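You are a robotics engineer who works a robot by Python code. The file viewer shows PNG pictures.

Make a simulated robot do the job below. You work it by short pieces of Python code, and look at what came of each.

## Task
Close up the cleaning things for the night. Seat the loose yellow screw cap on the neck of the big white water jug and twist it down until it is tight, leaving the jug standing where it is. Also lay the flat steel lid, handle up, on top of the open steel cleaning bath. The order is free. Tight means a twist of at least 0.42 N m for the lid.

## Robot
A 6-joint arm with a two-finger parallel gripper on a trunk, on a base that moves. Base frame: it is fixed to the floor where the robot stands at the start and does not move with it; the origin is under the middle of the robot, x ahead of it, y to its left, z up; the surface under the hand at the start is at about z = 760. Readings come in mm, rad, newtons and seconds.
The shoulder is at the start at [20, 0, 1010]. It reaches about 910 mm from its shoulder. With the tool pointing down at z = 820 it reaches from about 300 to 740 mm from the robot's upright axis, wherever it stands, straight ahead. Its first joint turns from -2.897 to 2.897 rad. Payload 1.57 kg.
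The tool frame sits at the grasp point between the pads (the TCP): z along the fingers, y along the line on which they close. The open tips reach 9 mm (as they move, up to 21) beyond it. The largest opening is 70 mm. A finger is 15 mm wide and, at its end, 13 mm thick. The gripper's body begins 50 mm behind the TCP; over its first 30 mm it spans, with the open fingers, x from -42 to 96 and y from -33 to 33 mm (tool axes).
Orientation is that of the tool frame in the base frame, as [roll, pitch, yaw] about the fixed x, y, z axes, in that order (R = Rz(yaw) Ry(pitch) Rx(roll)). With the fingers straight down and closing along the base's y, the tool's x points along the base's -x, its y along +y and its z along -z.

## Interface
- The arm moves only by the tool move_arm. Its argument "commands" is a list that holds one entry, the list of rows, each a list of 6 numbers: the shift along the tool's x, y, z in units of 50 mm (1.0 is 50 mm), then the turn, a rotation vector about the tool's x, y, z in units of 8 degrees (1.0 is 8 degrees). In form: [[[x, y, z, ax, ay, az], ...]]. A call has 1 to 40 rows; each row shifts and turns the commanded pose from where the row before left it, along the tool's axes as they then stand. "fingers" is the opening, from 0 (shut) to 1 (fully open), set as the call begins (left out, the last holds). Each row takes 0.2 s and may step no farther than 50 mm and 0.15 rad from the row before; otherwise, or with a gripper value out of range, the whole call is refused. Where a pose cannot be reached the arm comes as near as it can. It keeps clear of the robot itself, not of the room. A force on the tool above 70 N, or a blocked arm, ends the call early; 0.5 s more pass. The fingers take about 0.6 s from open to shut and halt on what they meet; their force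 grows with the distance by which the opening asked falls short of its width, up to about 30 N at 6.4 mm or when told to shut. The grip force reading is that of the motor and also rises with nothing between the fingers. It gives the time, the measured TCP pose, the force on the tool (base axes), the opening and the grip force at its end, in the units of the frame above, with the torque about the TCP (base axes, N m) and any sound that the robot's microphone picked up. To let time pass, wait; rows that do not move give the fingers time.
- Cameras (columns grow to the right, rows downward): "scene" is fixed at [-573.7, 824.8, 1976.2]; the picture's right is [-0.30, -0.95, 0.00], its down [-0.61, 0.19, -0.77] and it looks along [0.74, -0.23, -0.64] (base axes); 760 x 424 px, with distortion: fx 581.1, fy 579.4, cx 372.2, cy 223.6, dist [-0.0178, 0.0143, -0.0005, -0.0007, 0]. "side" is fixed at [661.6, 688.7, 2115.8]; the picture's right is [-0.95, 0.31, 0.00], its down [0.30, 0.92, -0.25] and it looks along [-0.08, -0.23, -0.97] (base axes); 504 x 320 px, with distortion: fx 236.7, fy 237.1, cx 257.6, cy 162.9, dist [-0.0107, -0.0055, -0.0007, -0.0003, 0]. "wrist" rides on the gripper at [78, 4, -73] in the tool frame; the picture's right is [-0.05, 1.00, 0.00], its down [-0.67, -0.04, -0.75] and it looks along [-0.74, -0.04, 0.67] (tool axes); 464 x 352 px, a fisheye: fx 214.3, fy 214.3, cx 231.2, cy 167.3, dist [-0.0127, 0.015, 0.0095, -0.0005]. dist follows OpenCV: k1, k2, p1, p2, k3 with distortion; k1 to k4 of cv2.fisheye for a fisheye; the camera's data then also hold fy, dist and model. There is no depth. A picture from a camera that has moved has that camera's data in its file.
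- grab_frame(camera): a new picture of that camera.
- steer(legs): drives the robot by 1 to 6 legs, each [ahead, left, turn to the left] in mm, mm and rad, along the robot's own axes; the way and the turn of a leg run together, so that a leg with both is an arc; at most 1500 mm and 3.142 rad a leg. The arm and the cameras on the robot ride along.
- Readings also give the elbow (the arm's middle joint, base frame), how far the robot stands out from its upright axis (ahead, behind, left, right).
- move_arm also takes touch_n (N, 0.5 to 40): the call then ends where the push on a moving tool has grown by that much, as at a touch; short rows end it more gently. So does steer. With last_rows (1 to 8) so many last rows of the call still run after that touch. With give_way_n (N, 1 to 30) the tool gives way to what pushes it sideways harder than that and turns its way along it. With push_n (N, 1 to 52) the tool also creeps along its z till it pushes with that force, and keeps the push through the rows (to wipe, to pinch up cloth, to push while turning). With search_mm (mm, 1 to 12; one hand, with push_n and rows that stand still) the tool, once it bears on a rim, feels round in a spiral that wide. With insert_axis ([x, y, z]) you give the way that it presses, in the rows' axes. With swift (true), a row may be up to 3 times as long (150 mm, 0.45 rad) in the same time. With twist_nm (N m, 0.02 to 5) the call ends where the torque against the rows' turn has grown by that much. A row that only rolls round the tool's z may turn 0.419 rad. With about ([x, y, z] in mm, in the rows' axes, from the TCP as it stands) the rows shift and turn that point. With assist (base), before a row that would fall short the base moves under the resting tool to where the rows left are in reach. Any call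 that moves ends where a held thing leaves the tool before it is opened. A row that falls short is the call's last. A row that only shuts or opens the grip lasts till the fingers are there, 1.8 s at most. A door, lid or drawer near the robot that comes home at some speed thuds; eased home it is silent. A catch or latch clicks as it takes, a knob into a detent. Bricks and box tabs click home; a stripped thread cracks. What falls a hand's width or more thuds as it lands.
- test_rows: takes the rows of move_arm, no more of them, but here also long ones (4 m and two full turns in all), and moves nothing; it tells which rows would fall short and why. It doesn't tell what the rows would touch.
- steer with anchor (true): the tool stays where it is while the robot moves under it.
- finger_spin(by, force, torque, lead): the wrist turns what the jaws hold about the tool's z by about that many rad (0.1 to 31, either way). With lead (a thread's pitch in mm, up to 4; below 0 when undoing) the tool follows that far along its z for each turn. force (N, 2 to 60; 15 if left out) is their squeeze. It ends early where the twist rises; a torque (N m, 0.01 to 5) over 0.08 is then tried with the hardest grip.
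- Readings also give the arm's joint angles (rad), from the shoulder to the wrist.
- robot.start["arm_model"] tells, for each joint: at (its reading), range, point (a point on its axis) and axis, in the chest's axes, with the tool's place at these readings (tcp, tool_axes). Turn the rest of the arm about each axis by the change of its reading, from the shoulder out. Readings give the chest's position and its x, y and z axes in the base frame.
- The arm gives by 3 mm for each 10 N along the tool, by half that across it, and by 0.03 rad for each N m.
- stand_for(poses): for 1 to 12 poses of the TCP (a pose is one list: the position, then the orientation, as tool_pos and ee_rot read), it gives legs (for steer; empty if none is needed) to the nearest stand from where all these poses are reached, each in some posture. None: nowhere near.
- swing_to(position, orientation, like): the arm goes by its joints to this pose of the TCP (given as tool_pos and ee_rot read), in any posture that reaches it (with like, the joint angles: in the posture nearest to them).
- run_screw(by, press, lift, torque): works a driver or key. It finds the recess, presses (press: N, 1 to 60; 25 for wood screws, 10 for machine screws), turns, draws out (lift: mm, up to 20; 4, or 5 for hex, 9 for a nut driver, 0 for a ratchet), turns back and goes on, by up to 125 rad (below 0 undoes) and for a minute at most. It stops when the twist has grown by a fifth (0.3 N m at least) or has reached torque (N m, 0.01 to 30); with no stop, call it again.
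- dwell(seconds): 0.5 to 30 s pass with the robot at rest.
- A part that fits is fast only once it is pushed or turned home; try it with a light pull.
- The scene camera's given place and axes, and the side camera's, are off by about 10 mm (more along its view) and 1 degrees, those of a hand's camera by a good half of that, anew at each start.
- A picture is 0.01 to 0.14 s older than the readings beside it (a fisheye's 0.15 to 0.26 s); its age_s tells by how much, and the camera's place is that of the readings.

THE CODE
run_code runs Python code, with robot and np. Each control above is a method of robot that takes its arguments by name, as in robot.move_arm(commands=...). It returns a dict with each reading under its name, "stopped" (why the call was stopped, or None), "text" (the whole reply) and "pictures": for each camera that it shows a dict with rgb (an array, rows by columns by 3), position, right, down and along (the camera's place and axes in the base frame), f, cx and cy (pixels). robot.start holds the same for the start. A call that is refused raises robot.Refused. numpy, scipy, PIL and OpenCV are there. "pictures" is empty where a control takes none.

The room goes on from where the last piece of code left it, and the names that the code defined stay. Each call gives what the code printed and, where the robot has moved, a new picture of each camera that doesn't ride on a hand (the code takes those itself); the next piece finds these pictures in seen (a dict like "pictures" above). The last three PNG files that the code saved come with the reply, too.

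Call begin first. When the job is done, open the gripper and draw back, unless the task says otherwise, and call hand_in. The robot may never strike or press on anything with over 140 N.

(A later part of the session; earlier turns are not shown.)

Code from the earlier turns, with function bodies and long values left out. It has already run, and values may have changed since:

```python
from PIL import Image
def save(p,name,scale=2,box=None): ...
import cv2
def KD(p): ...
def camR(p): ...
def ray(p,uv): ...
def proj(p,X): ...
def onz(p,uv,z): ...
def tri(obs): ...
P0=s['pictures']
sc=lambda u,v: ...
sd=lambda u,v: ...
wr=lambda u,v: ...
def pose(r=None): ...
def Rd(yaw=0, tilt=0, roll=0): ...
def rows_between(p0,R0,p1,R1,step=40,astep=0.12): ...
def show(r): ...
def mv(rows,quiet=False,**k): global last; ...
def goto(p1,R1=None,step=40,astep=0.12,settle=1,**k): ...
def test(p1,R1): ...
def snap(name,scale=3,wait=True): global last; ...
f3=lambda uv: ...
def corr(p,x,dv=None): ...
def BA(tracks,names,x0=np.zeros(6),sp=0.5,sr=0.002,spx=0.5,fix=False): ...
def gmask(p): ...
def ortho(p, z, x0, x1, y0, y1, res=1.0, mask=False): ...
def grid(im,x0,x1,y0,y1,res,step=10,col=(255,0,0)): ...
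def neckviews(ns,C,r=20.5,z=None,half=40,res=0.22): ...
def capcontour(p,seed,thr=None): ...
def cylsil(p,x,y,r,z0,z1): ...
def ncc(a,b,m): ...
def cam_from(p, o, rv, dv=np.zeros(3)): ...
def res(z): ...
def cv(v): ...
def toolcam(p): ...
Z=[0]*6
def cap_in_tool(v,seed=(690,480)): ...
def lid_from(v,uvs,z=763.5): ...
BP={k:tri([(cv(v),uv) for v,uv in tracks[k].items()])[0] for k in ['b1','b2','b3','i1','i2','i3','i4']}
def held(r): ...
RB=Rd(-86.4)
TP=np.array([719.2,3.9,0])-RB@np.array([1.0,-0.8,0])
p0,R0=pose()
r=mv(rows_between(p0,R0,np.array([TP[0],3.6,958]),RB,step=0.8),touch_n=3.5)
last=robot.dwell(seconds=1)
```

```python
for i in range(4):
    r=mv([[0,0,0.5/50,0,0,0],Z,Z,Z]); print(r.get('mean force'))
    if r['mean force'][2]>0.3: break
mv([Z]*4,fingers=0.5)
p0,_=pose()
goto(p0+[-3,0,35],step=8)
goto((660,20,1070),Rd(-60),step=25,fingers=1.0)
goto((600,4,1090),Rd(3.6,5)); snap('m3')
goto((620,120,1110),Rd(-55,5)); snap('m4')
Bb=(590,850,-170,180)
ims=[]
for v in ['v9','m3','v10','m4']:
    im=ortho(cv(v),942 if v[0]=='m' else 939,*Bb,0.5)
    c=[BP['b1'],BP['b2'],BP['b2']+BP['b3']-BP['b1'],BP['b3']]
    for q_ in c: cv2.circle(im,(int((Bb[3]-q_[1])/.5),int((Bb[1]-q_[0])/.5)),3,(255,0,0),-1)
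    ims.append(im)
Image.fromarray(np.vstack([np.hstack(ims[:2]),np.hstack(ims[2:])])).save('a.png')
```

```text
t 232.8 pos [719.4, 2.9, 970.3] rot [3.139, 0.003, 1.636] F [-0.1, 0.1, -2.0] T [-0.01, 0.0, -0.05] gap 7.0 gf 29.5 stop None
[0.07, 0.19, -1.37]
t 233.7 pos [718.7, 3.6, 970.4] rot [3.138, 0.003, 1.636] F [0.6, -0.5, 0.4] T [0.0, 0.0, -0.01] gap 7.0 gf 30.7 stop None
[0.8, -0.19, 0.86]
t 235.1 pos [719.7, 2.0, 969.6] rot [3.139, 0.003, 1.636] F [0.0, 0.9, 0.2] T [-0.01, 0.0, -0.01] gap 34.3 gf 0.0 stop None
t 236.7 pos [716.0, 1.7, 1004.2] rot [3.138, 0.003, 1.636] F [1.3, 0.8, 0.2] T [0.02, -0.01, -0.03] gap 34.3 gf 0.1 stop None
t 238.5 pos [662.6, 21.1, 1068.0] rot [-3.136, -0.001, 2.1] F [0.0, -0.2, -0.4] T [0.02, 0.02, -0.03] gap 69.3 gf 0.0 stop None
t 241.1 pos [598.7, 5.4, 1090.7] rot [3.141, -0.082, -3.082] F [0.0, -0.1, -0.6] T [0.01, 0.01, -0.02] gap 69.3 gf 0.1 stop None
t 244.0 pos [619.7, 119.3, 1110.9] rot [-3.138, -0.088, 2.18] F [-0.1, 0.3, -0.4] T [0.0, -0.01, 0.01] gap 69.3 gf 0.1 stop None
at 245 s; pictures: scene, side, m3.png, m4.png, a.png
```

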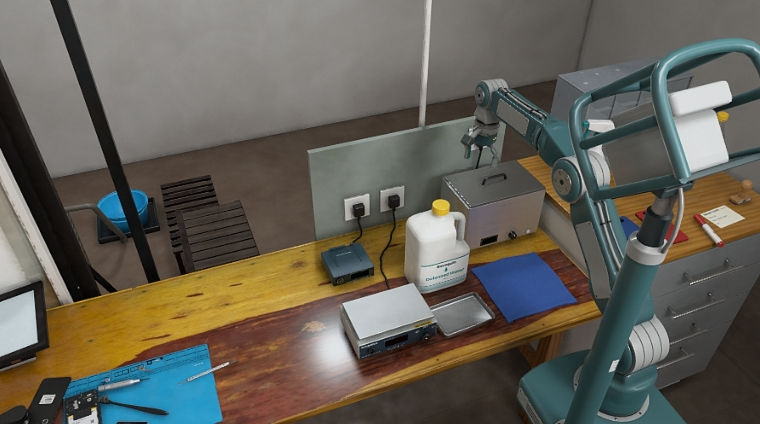

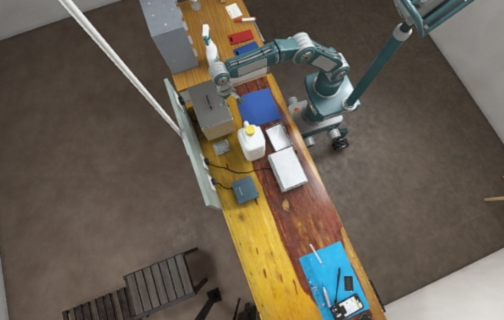

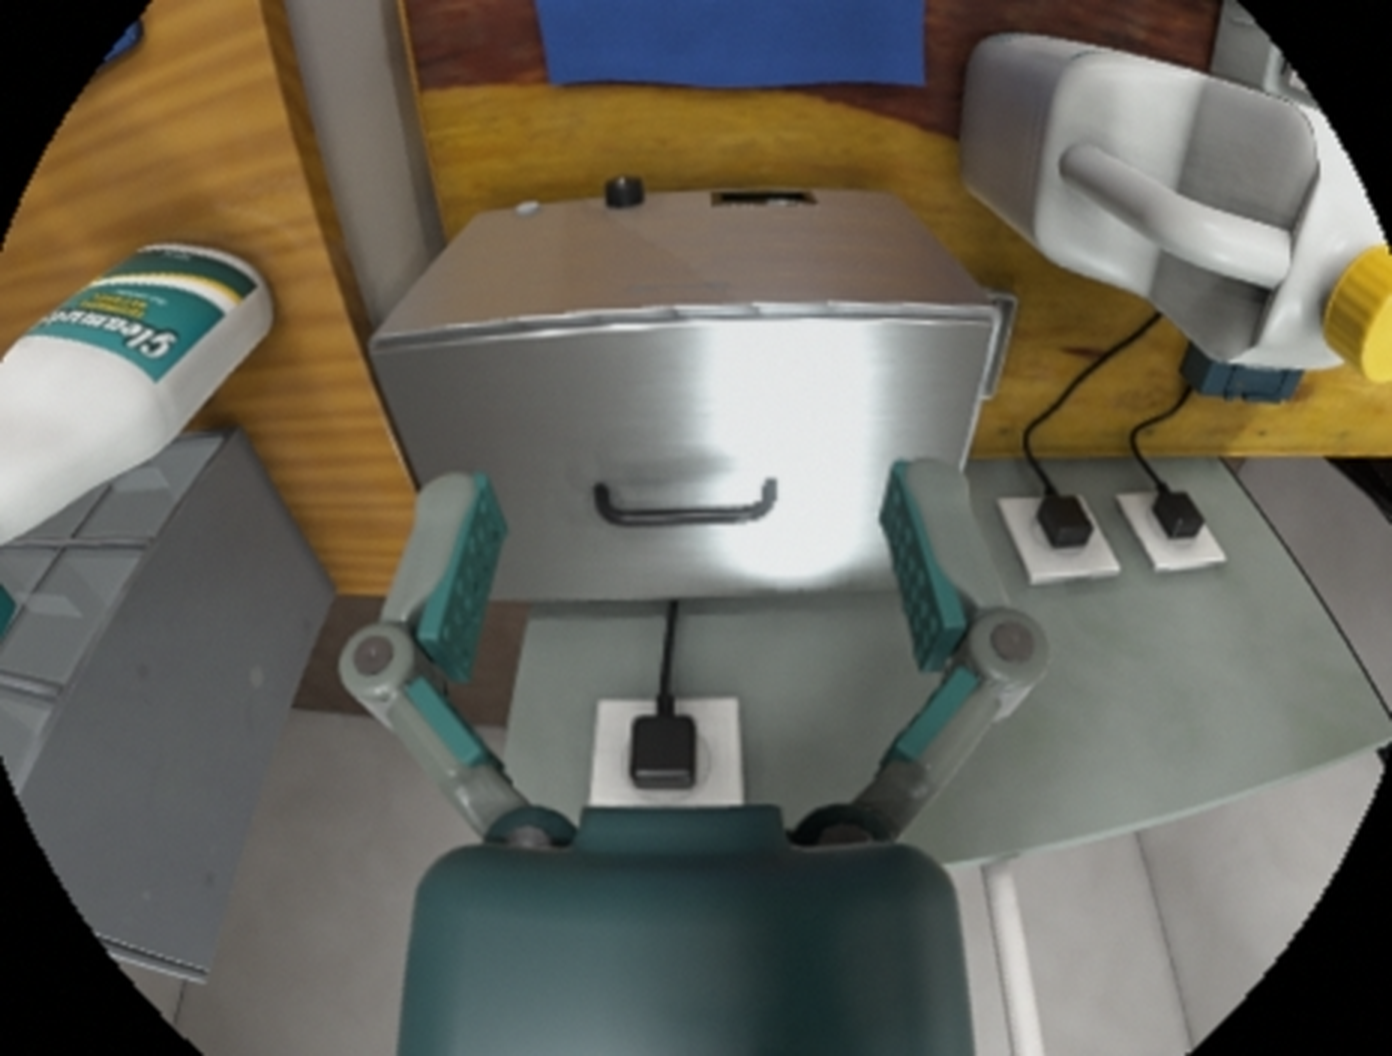

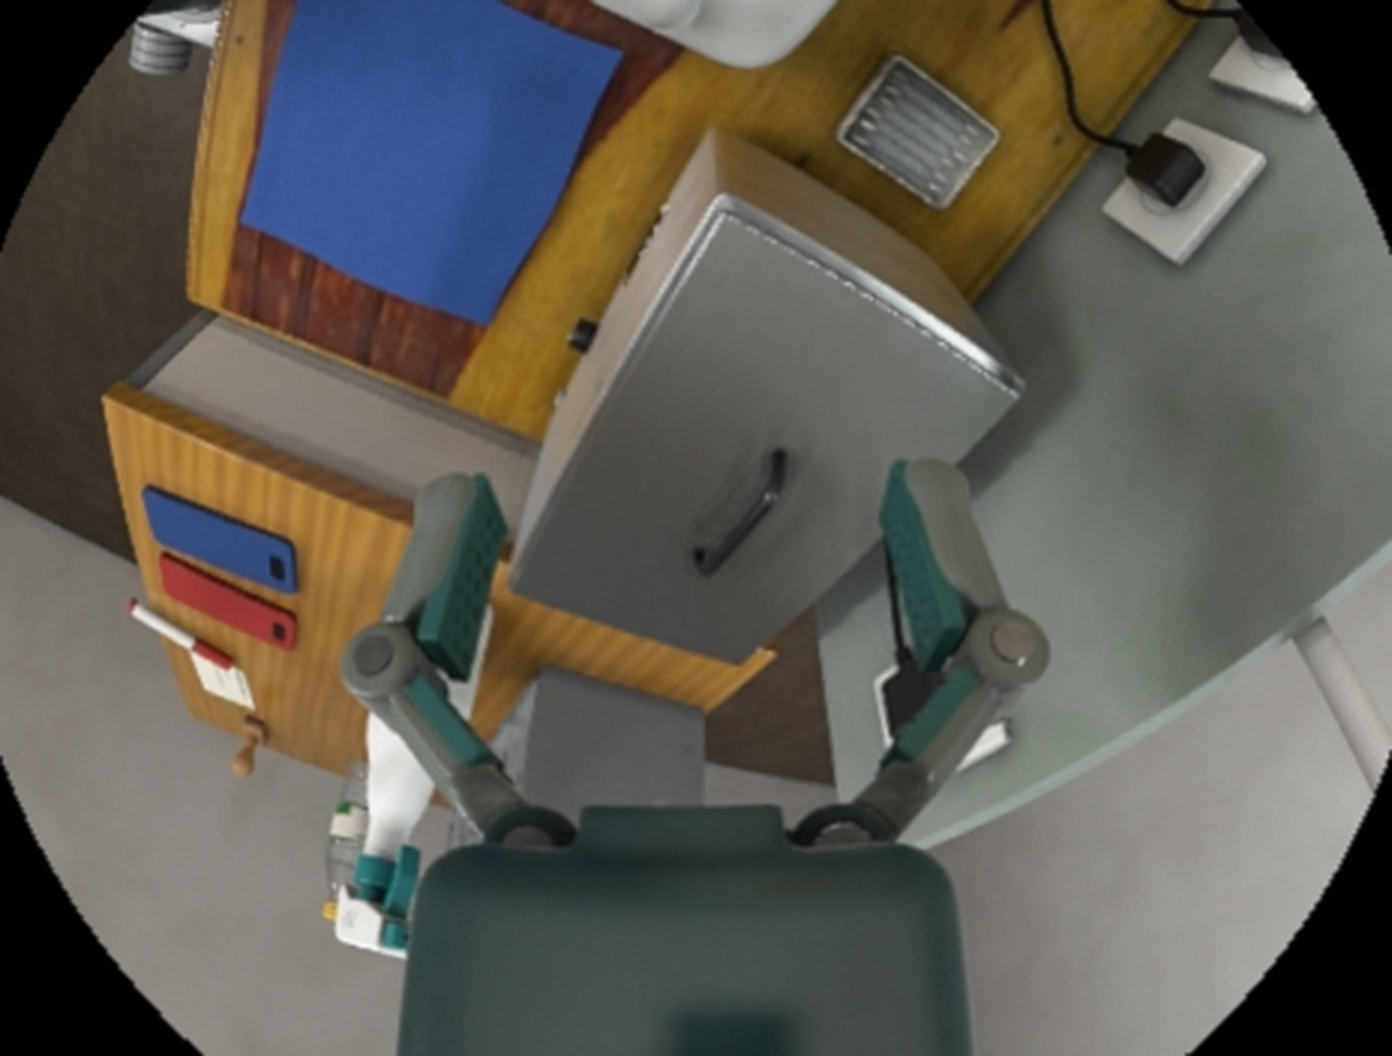

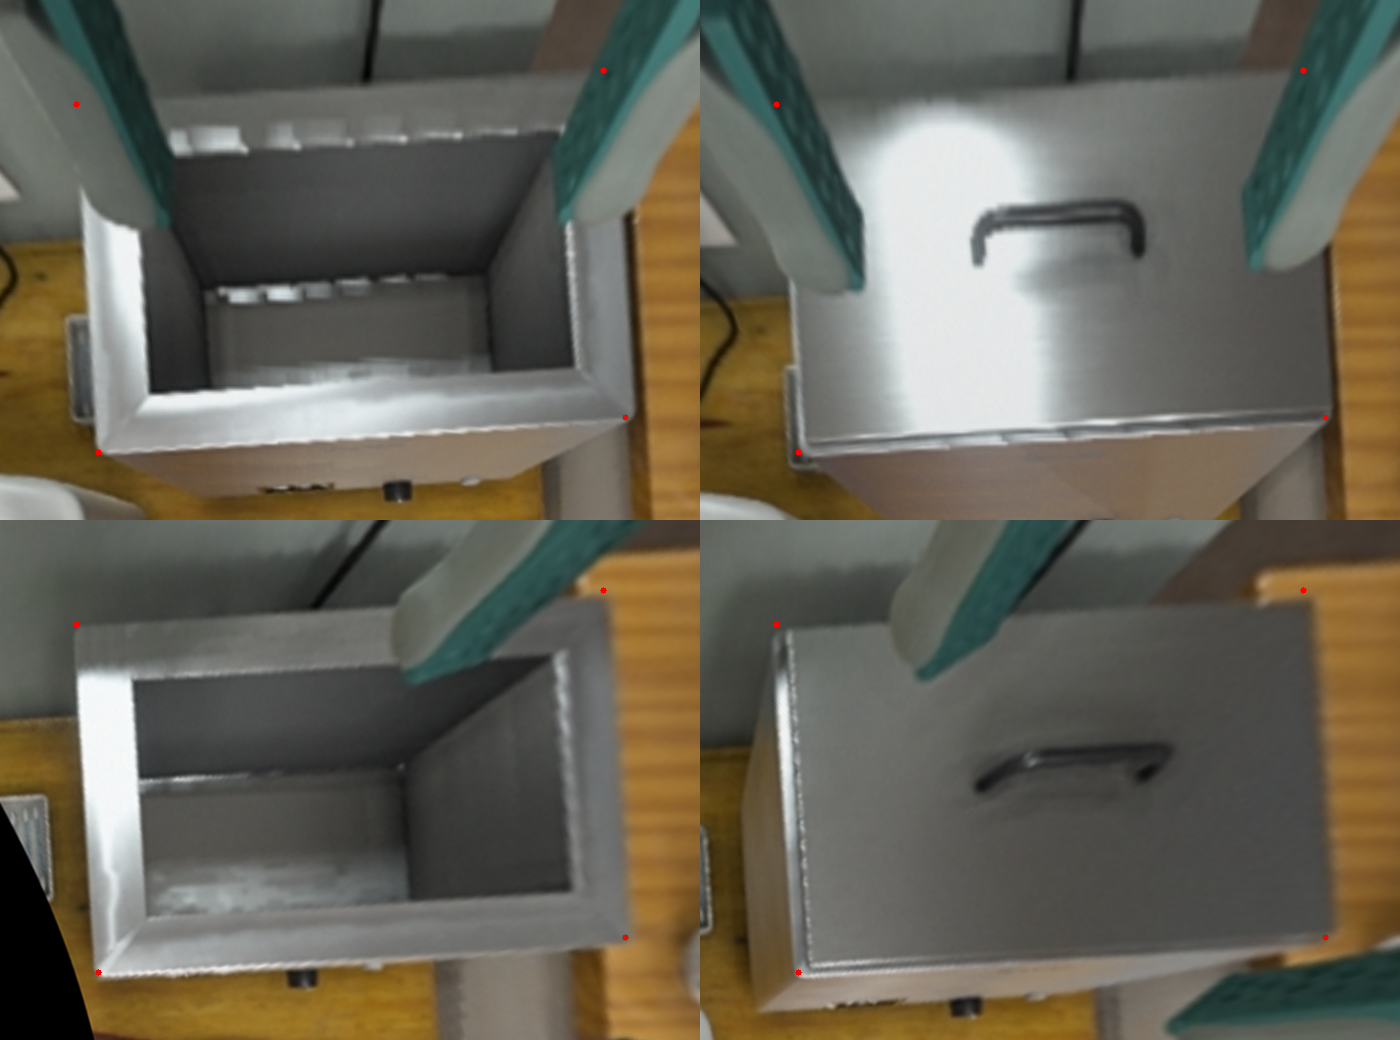

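```python
goto((430,100,1220),Rd(0),fingers=1.0)
last=robot.dwell(seconds=2); show(last)
e=robot.grab_frame(camera='scene')['pictures']['scene']
box=(300,150,620,380)
a_=Image.fromarray(np.asarray(P0['scene']['rgb']).astype(np.uint8)).crop(box).resize((800,575),Image.LANCZOS)
b_=Image.fromarray(np.asarray(e['rgb']).astype(np.uint8)).crop(box).resize((800,575),Image.LANCZOS)
Image.fromarray(np.hstack([np.array(a_),np.array(b_)])).save('a.png')
snap('end')
```

```text
t 246.8 pos [428.6, 99.5, 1219.1] rot [3.134, 0.005, 3.139] F [-0.2, 0.4, -0.8] T [-0.02, 0.0, -0.02] gap 69.3 gf 0.1 stop None
t 248.8 pos [429.1, 99.6, 1218.9] rot [3.134, 0.003, 3.137] F [-0.7, -0.6, 0.5] T [-0.02, -0.03, -0.02] gap 69.3 gf 0.0 stop None
at 249 s; pictures: scene, side, a.png, end.png
```

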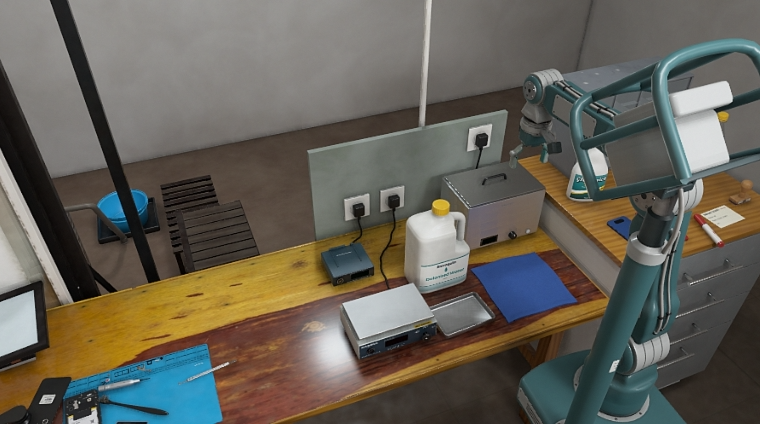

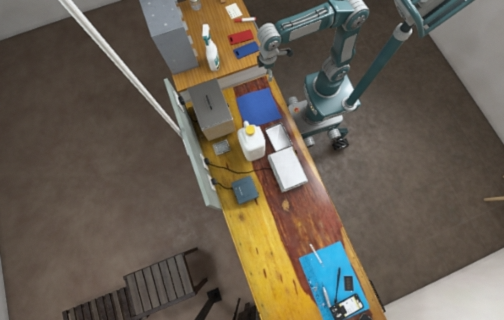

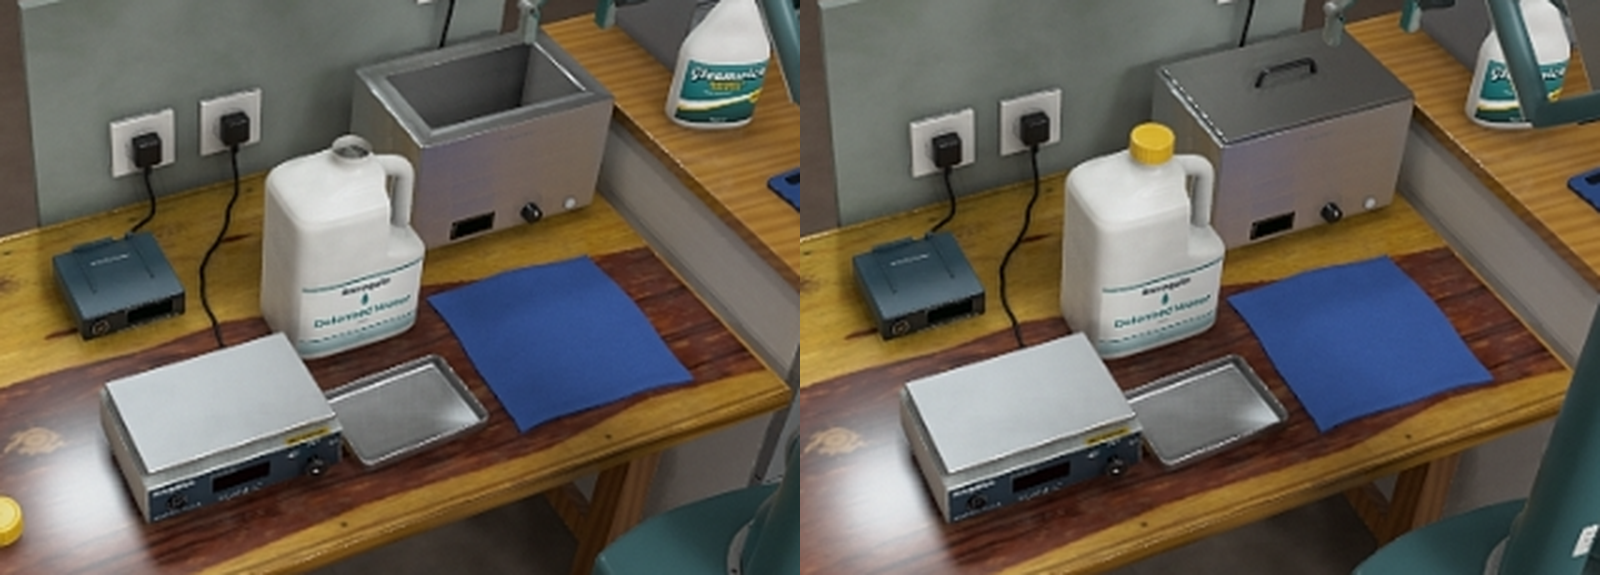

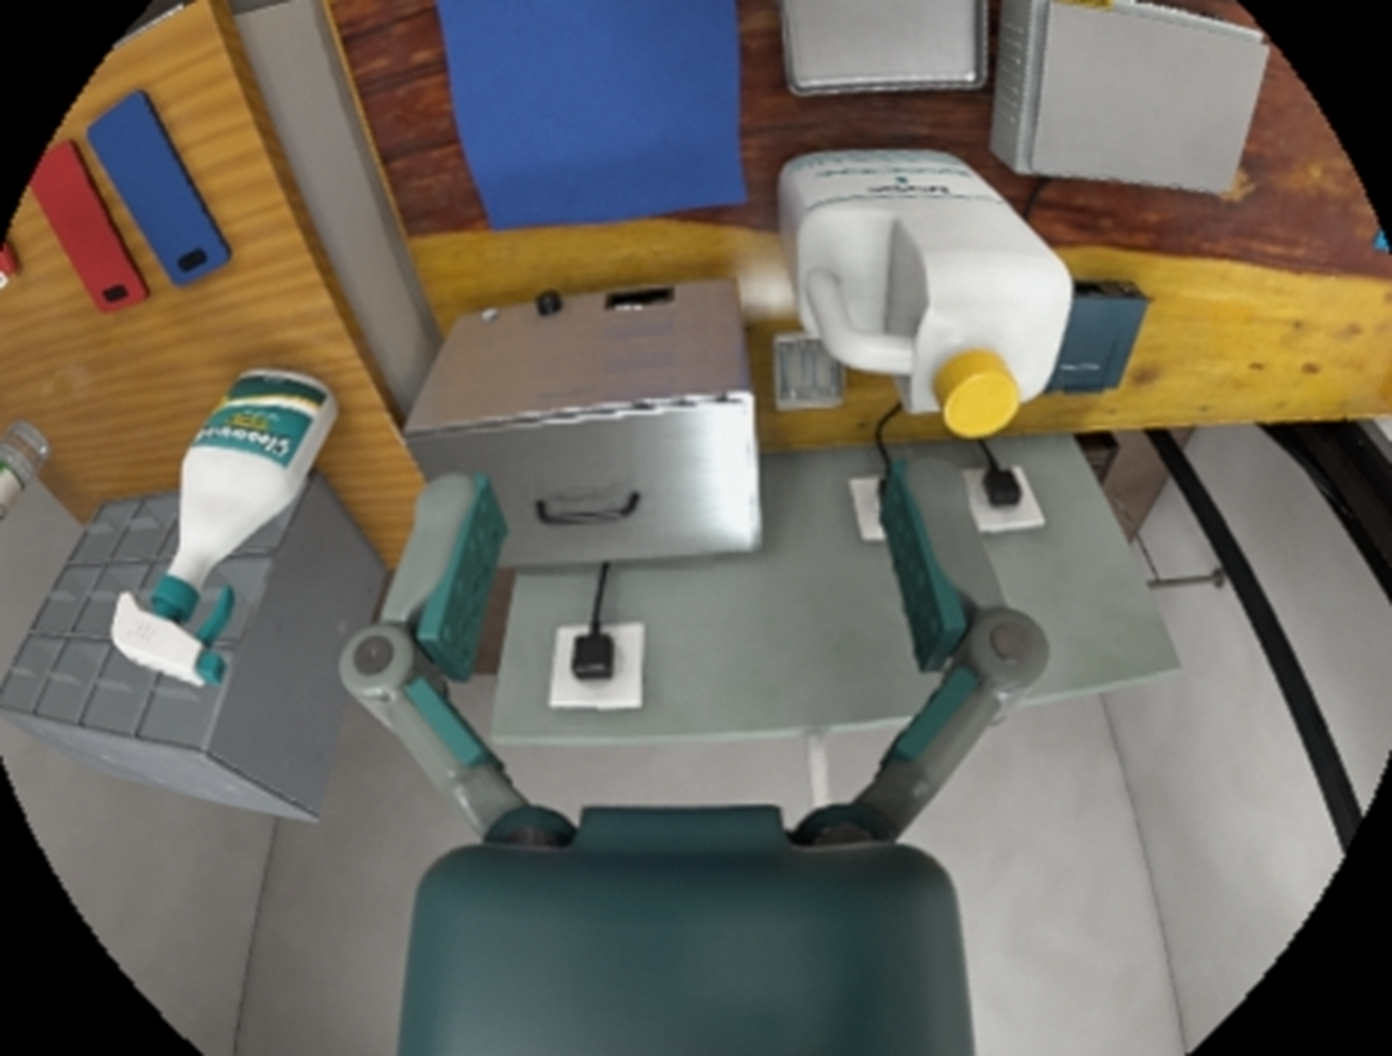

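Request:
hand_in()

```text
Handed in.
```

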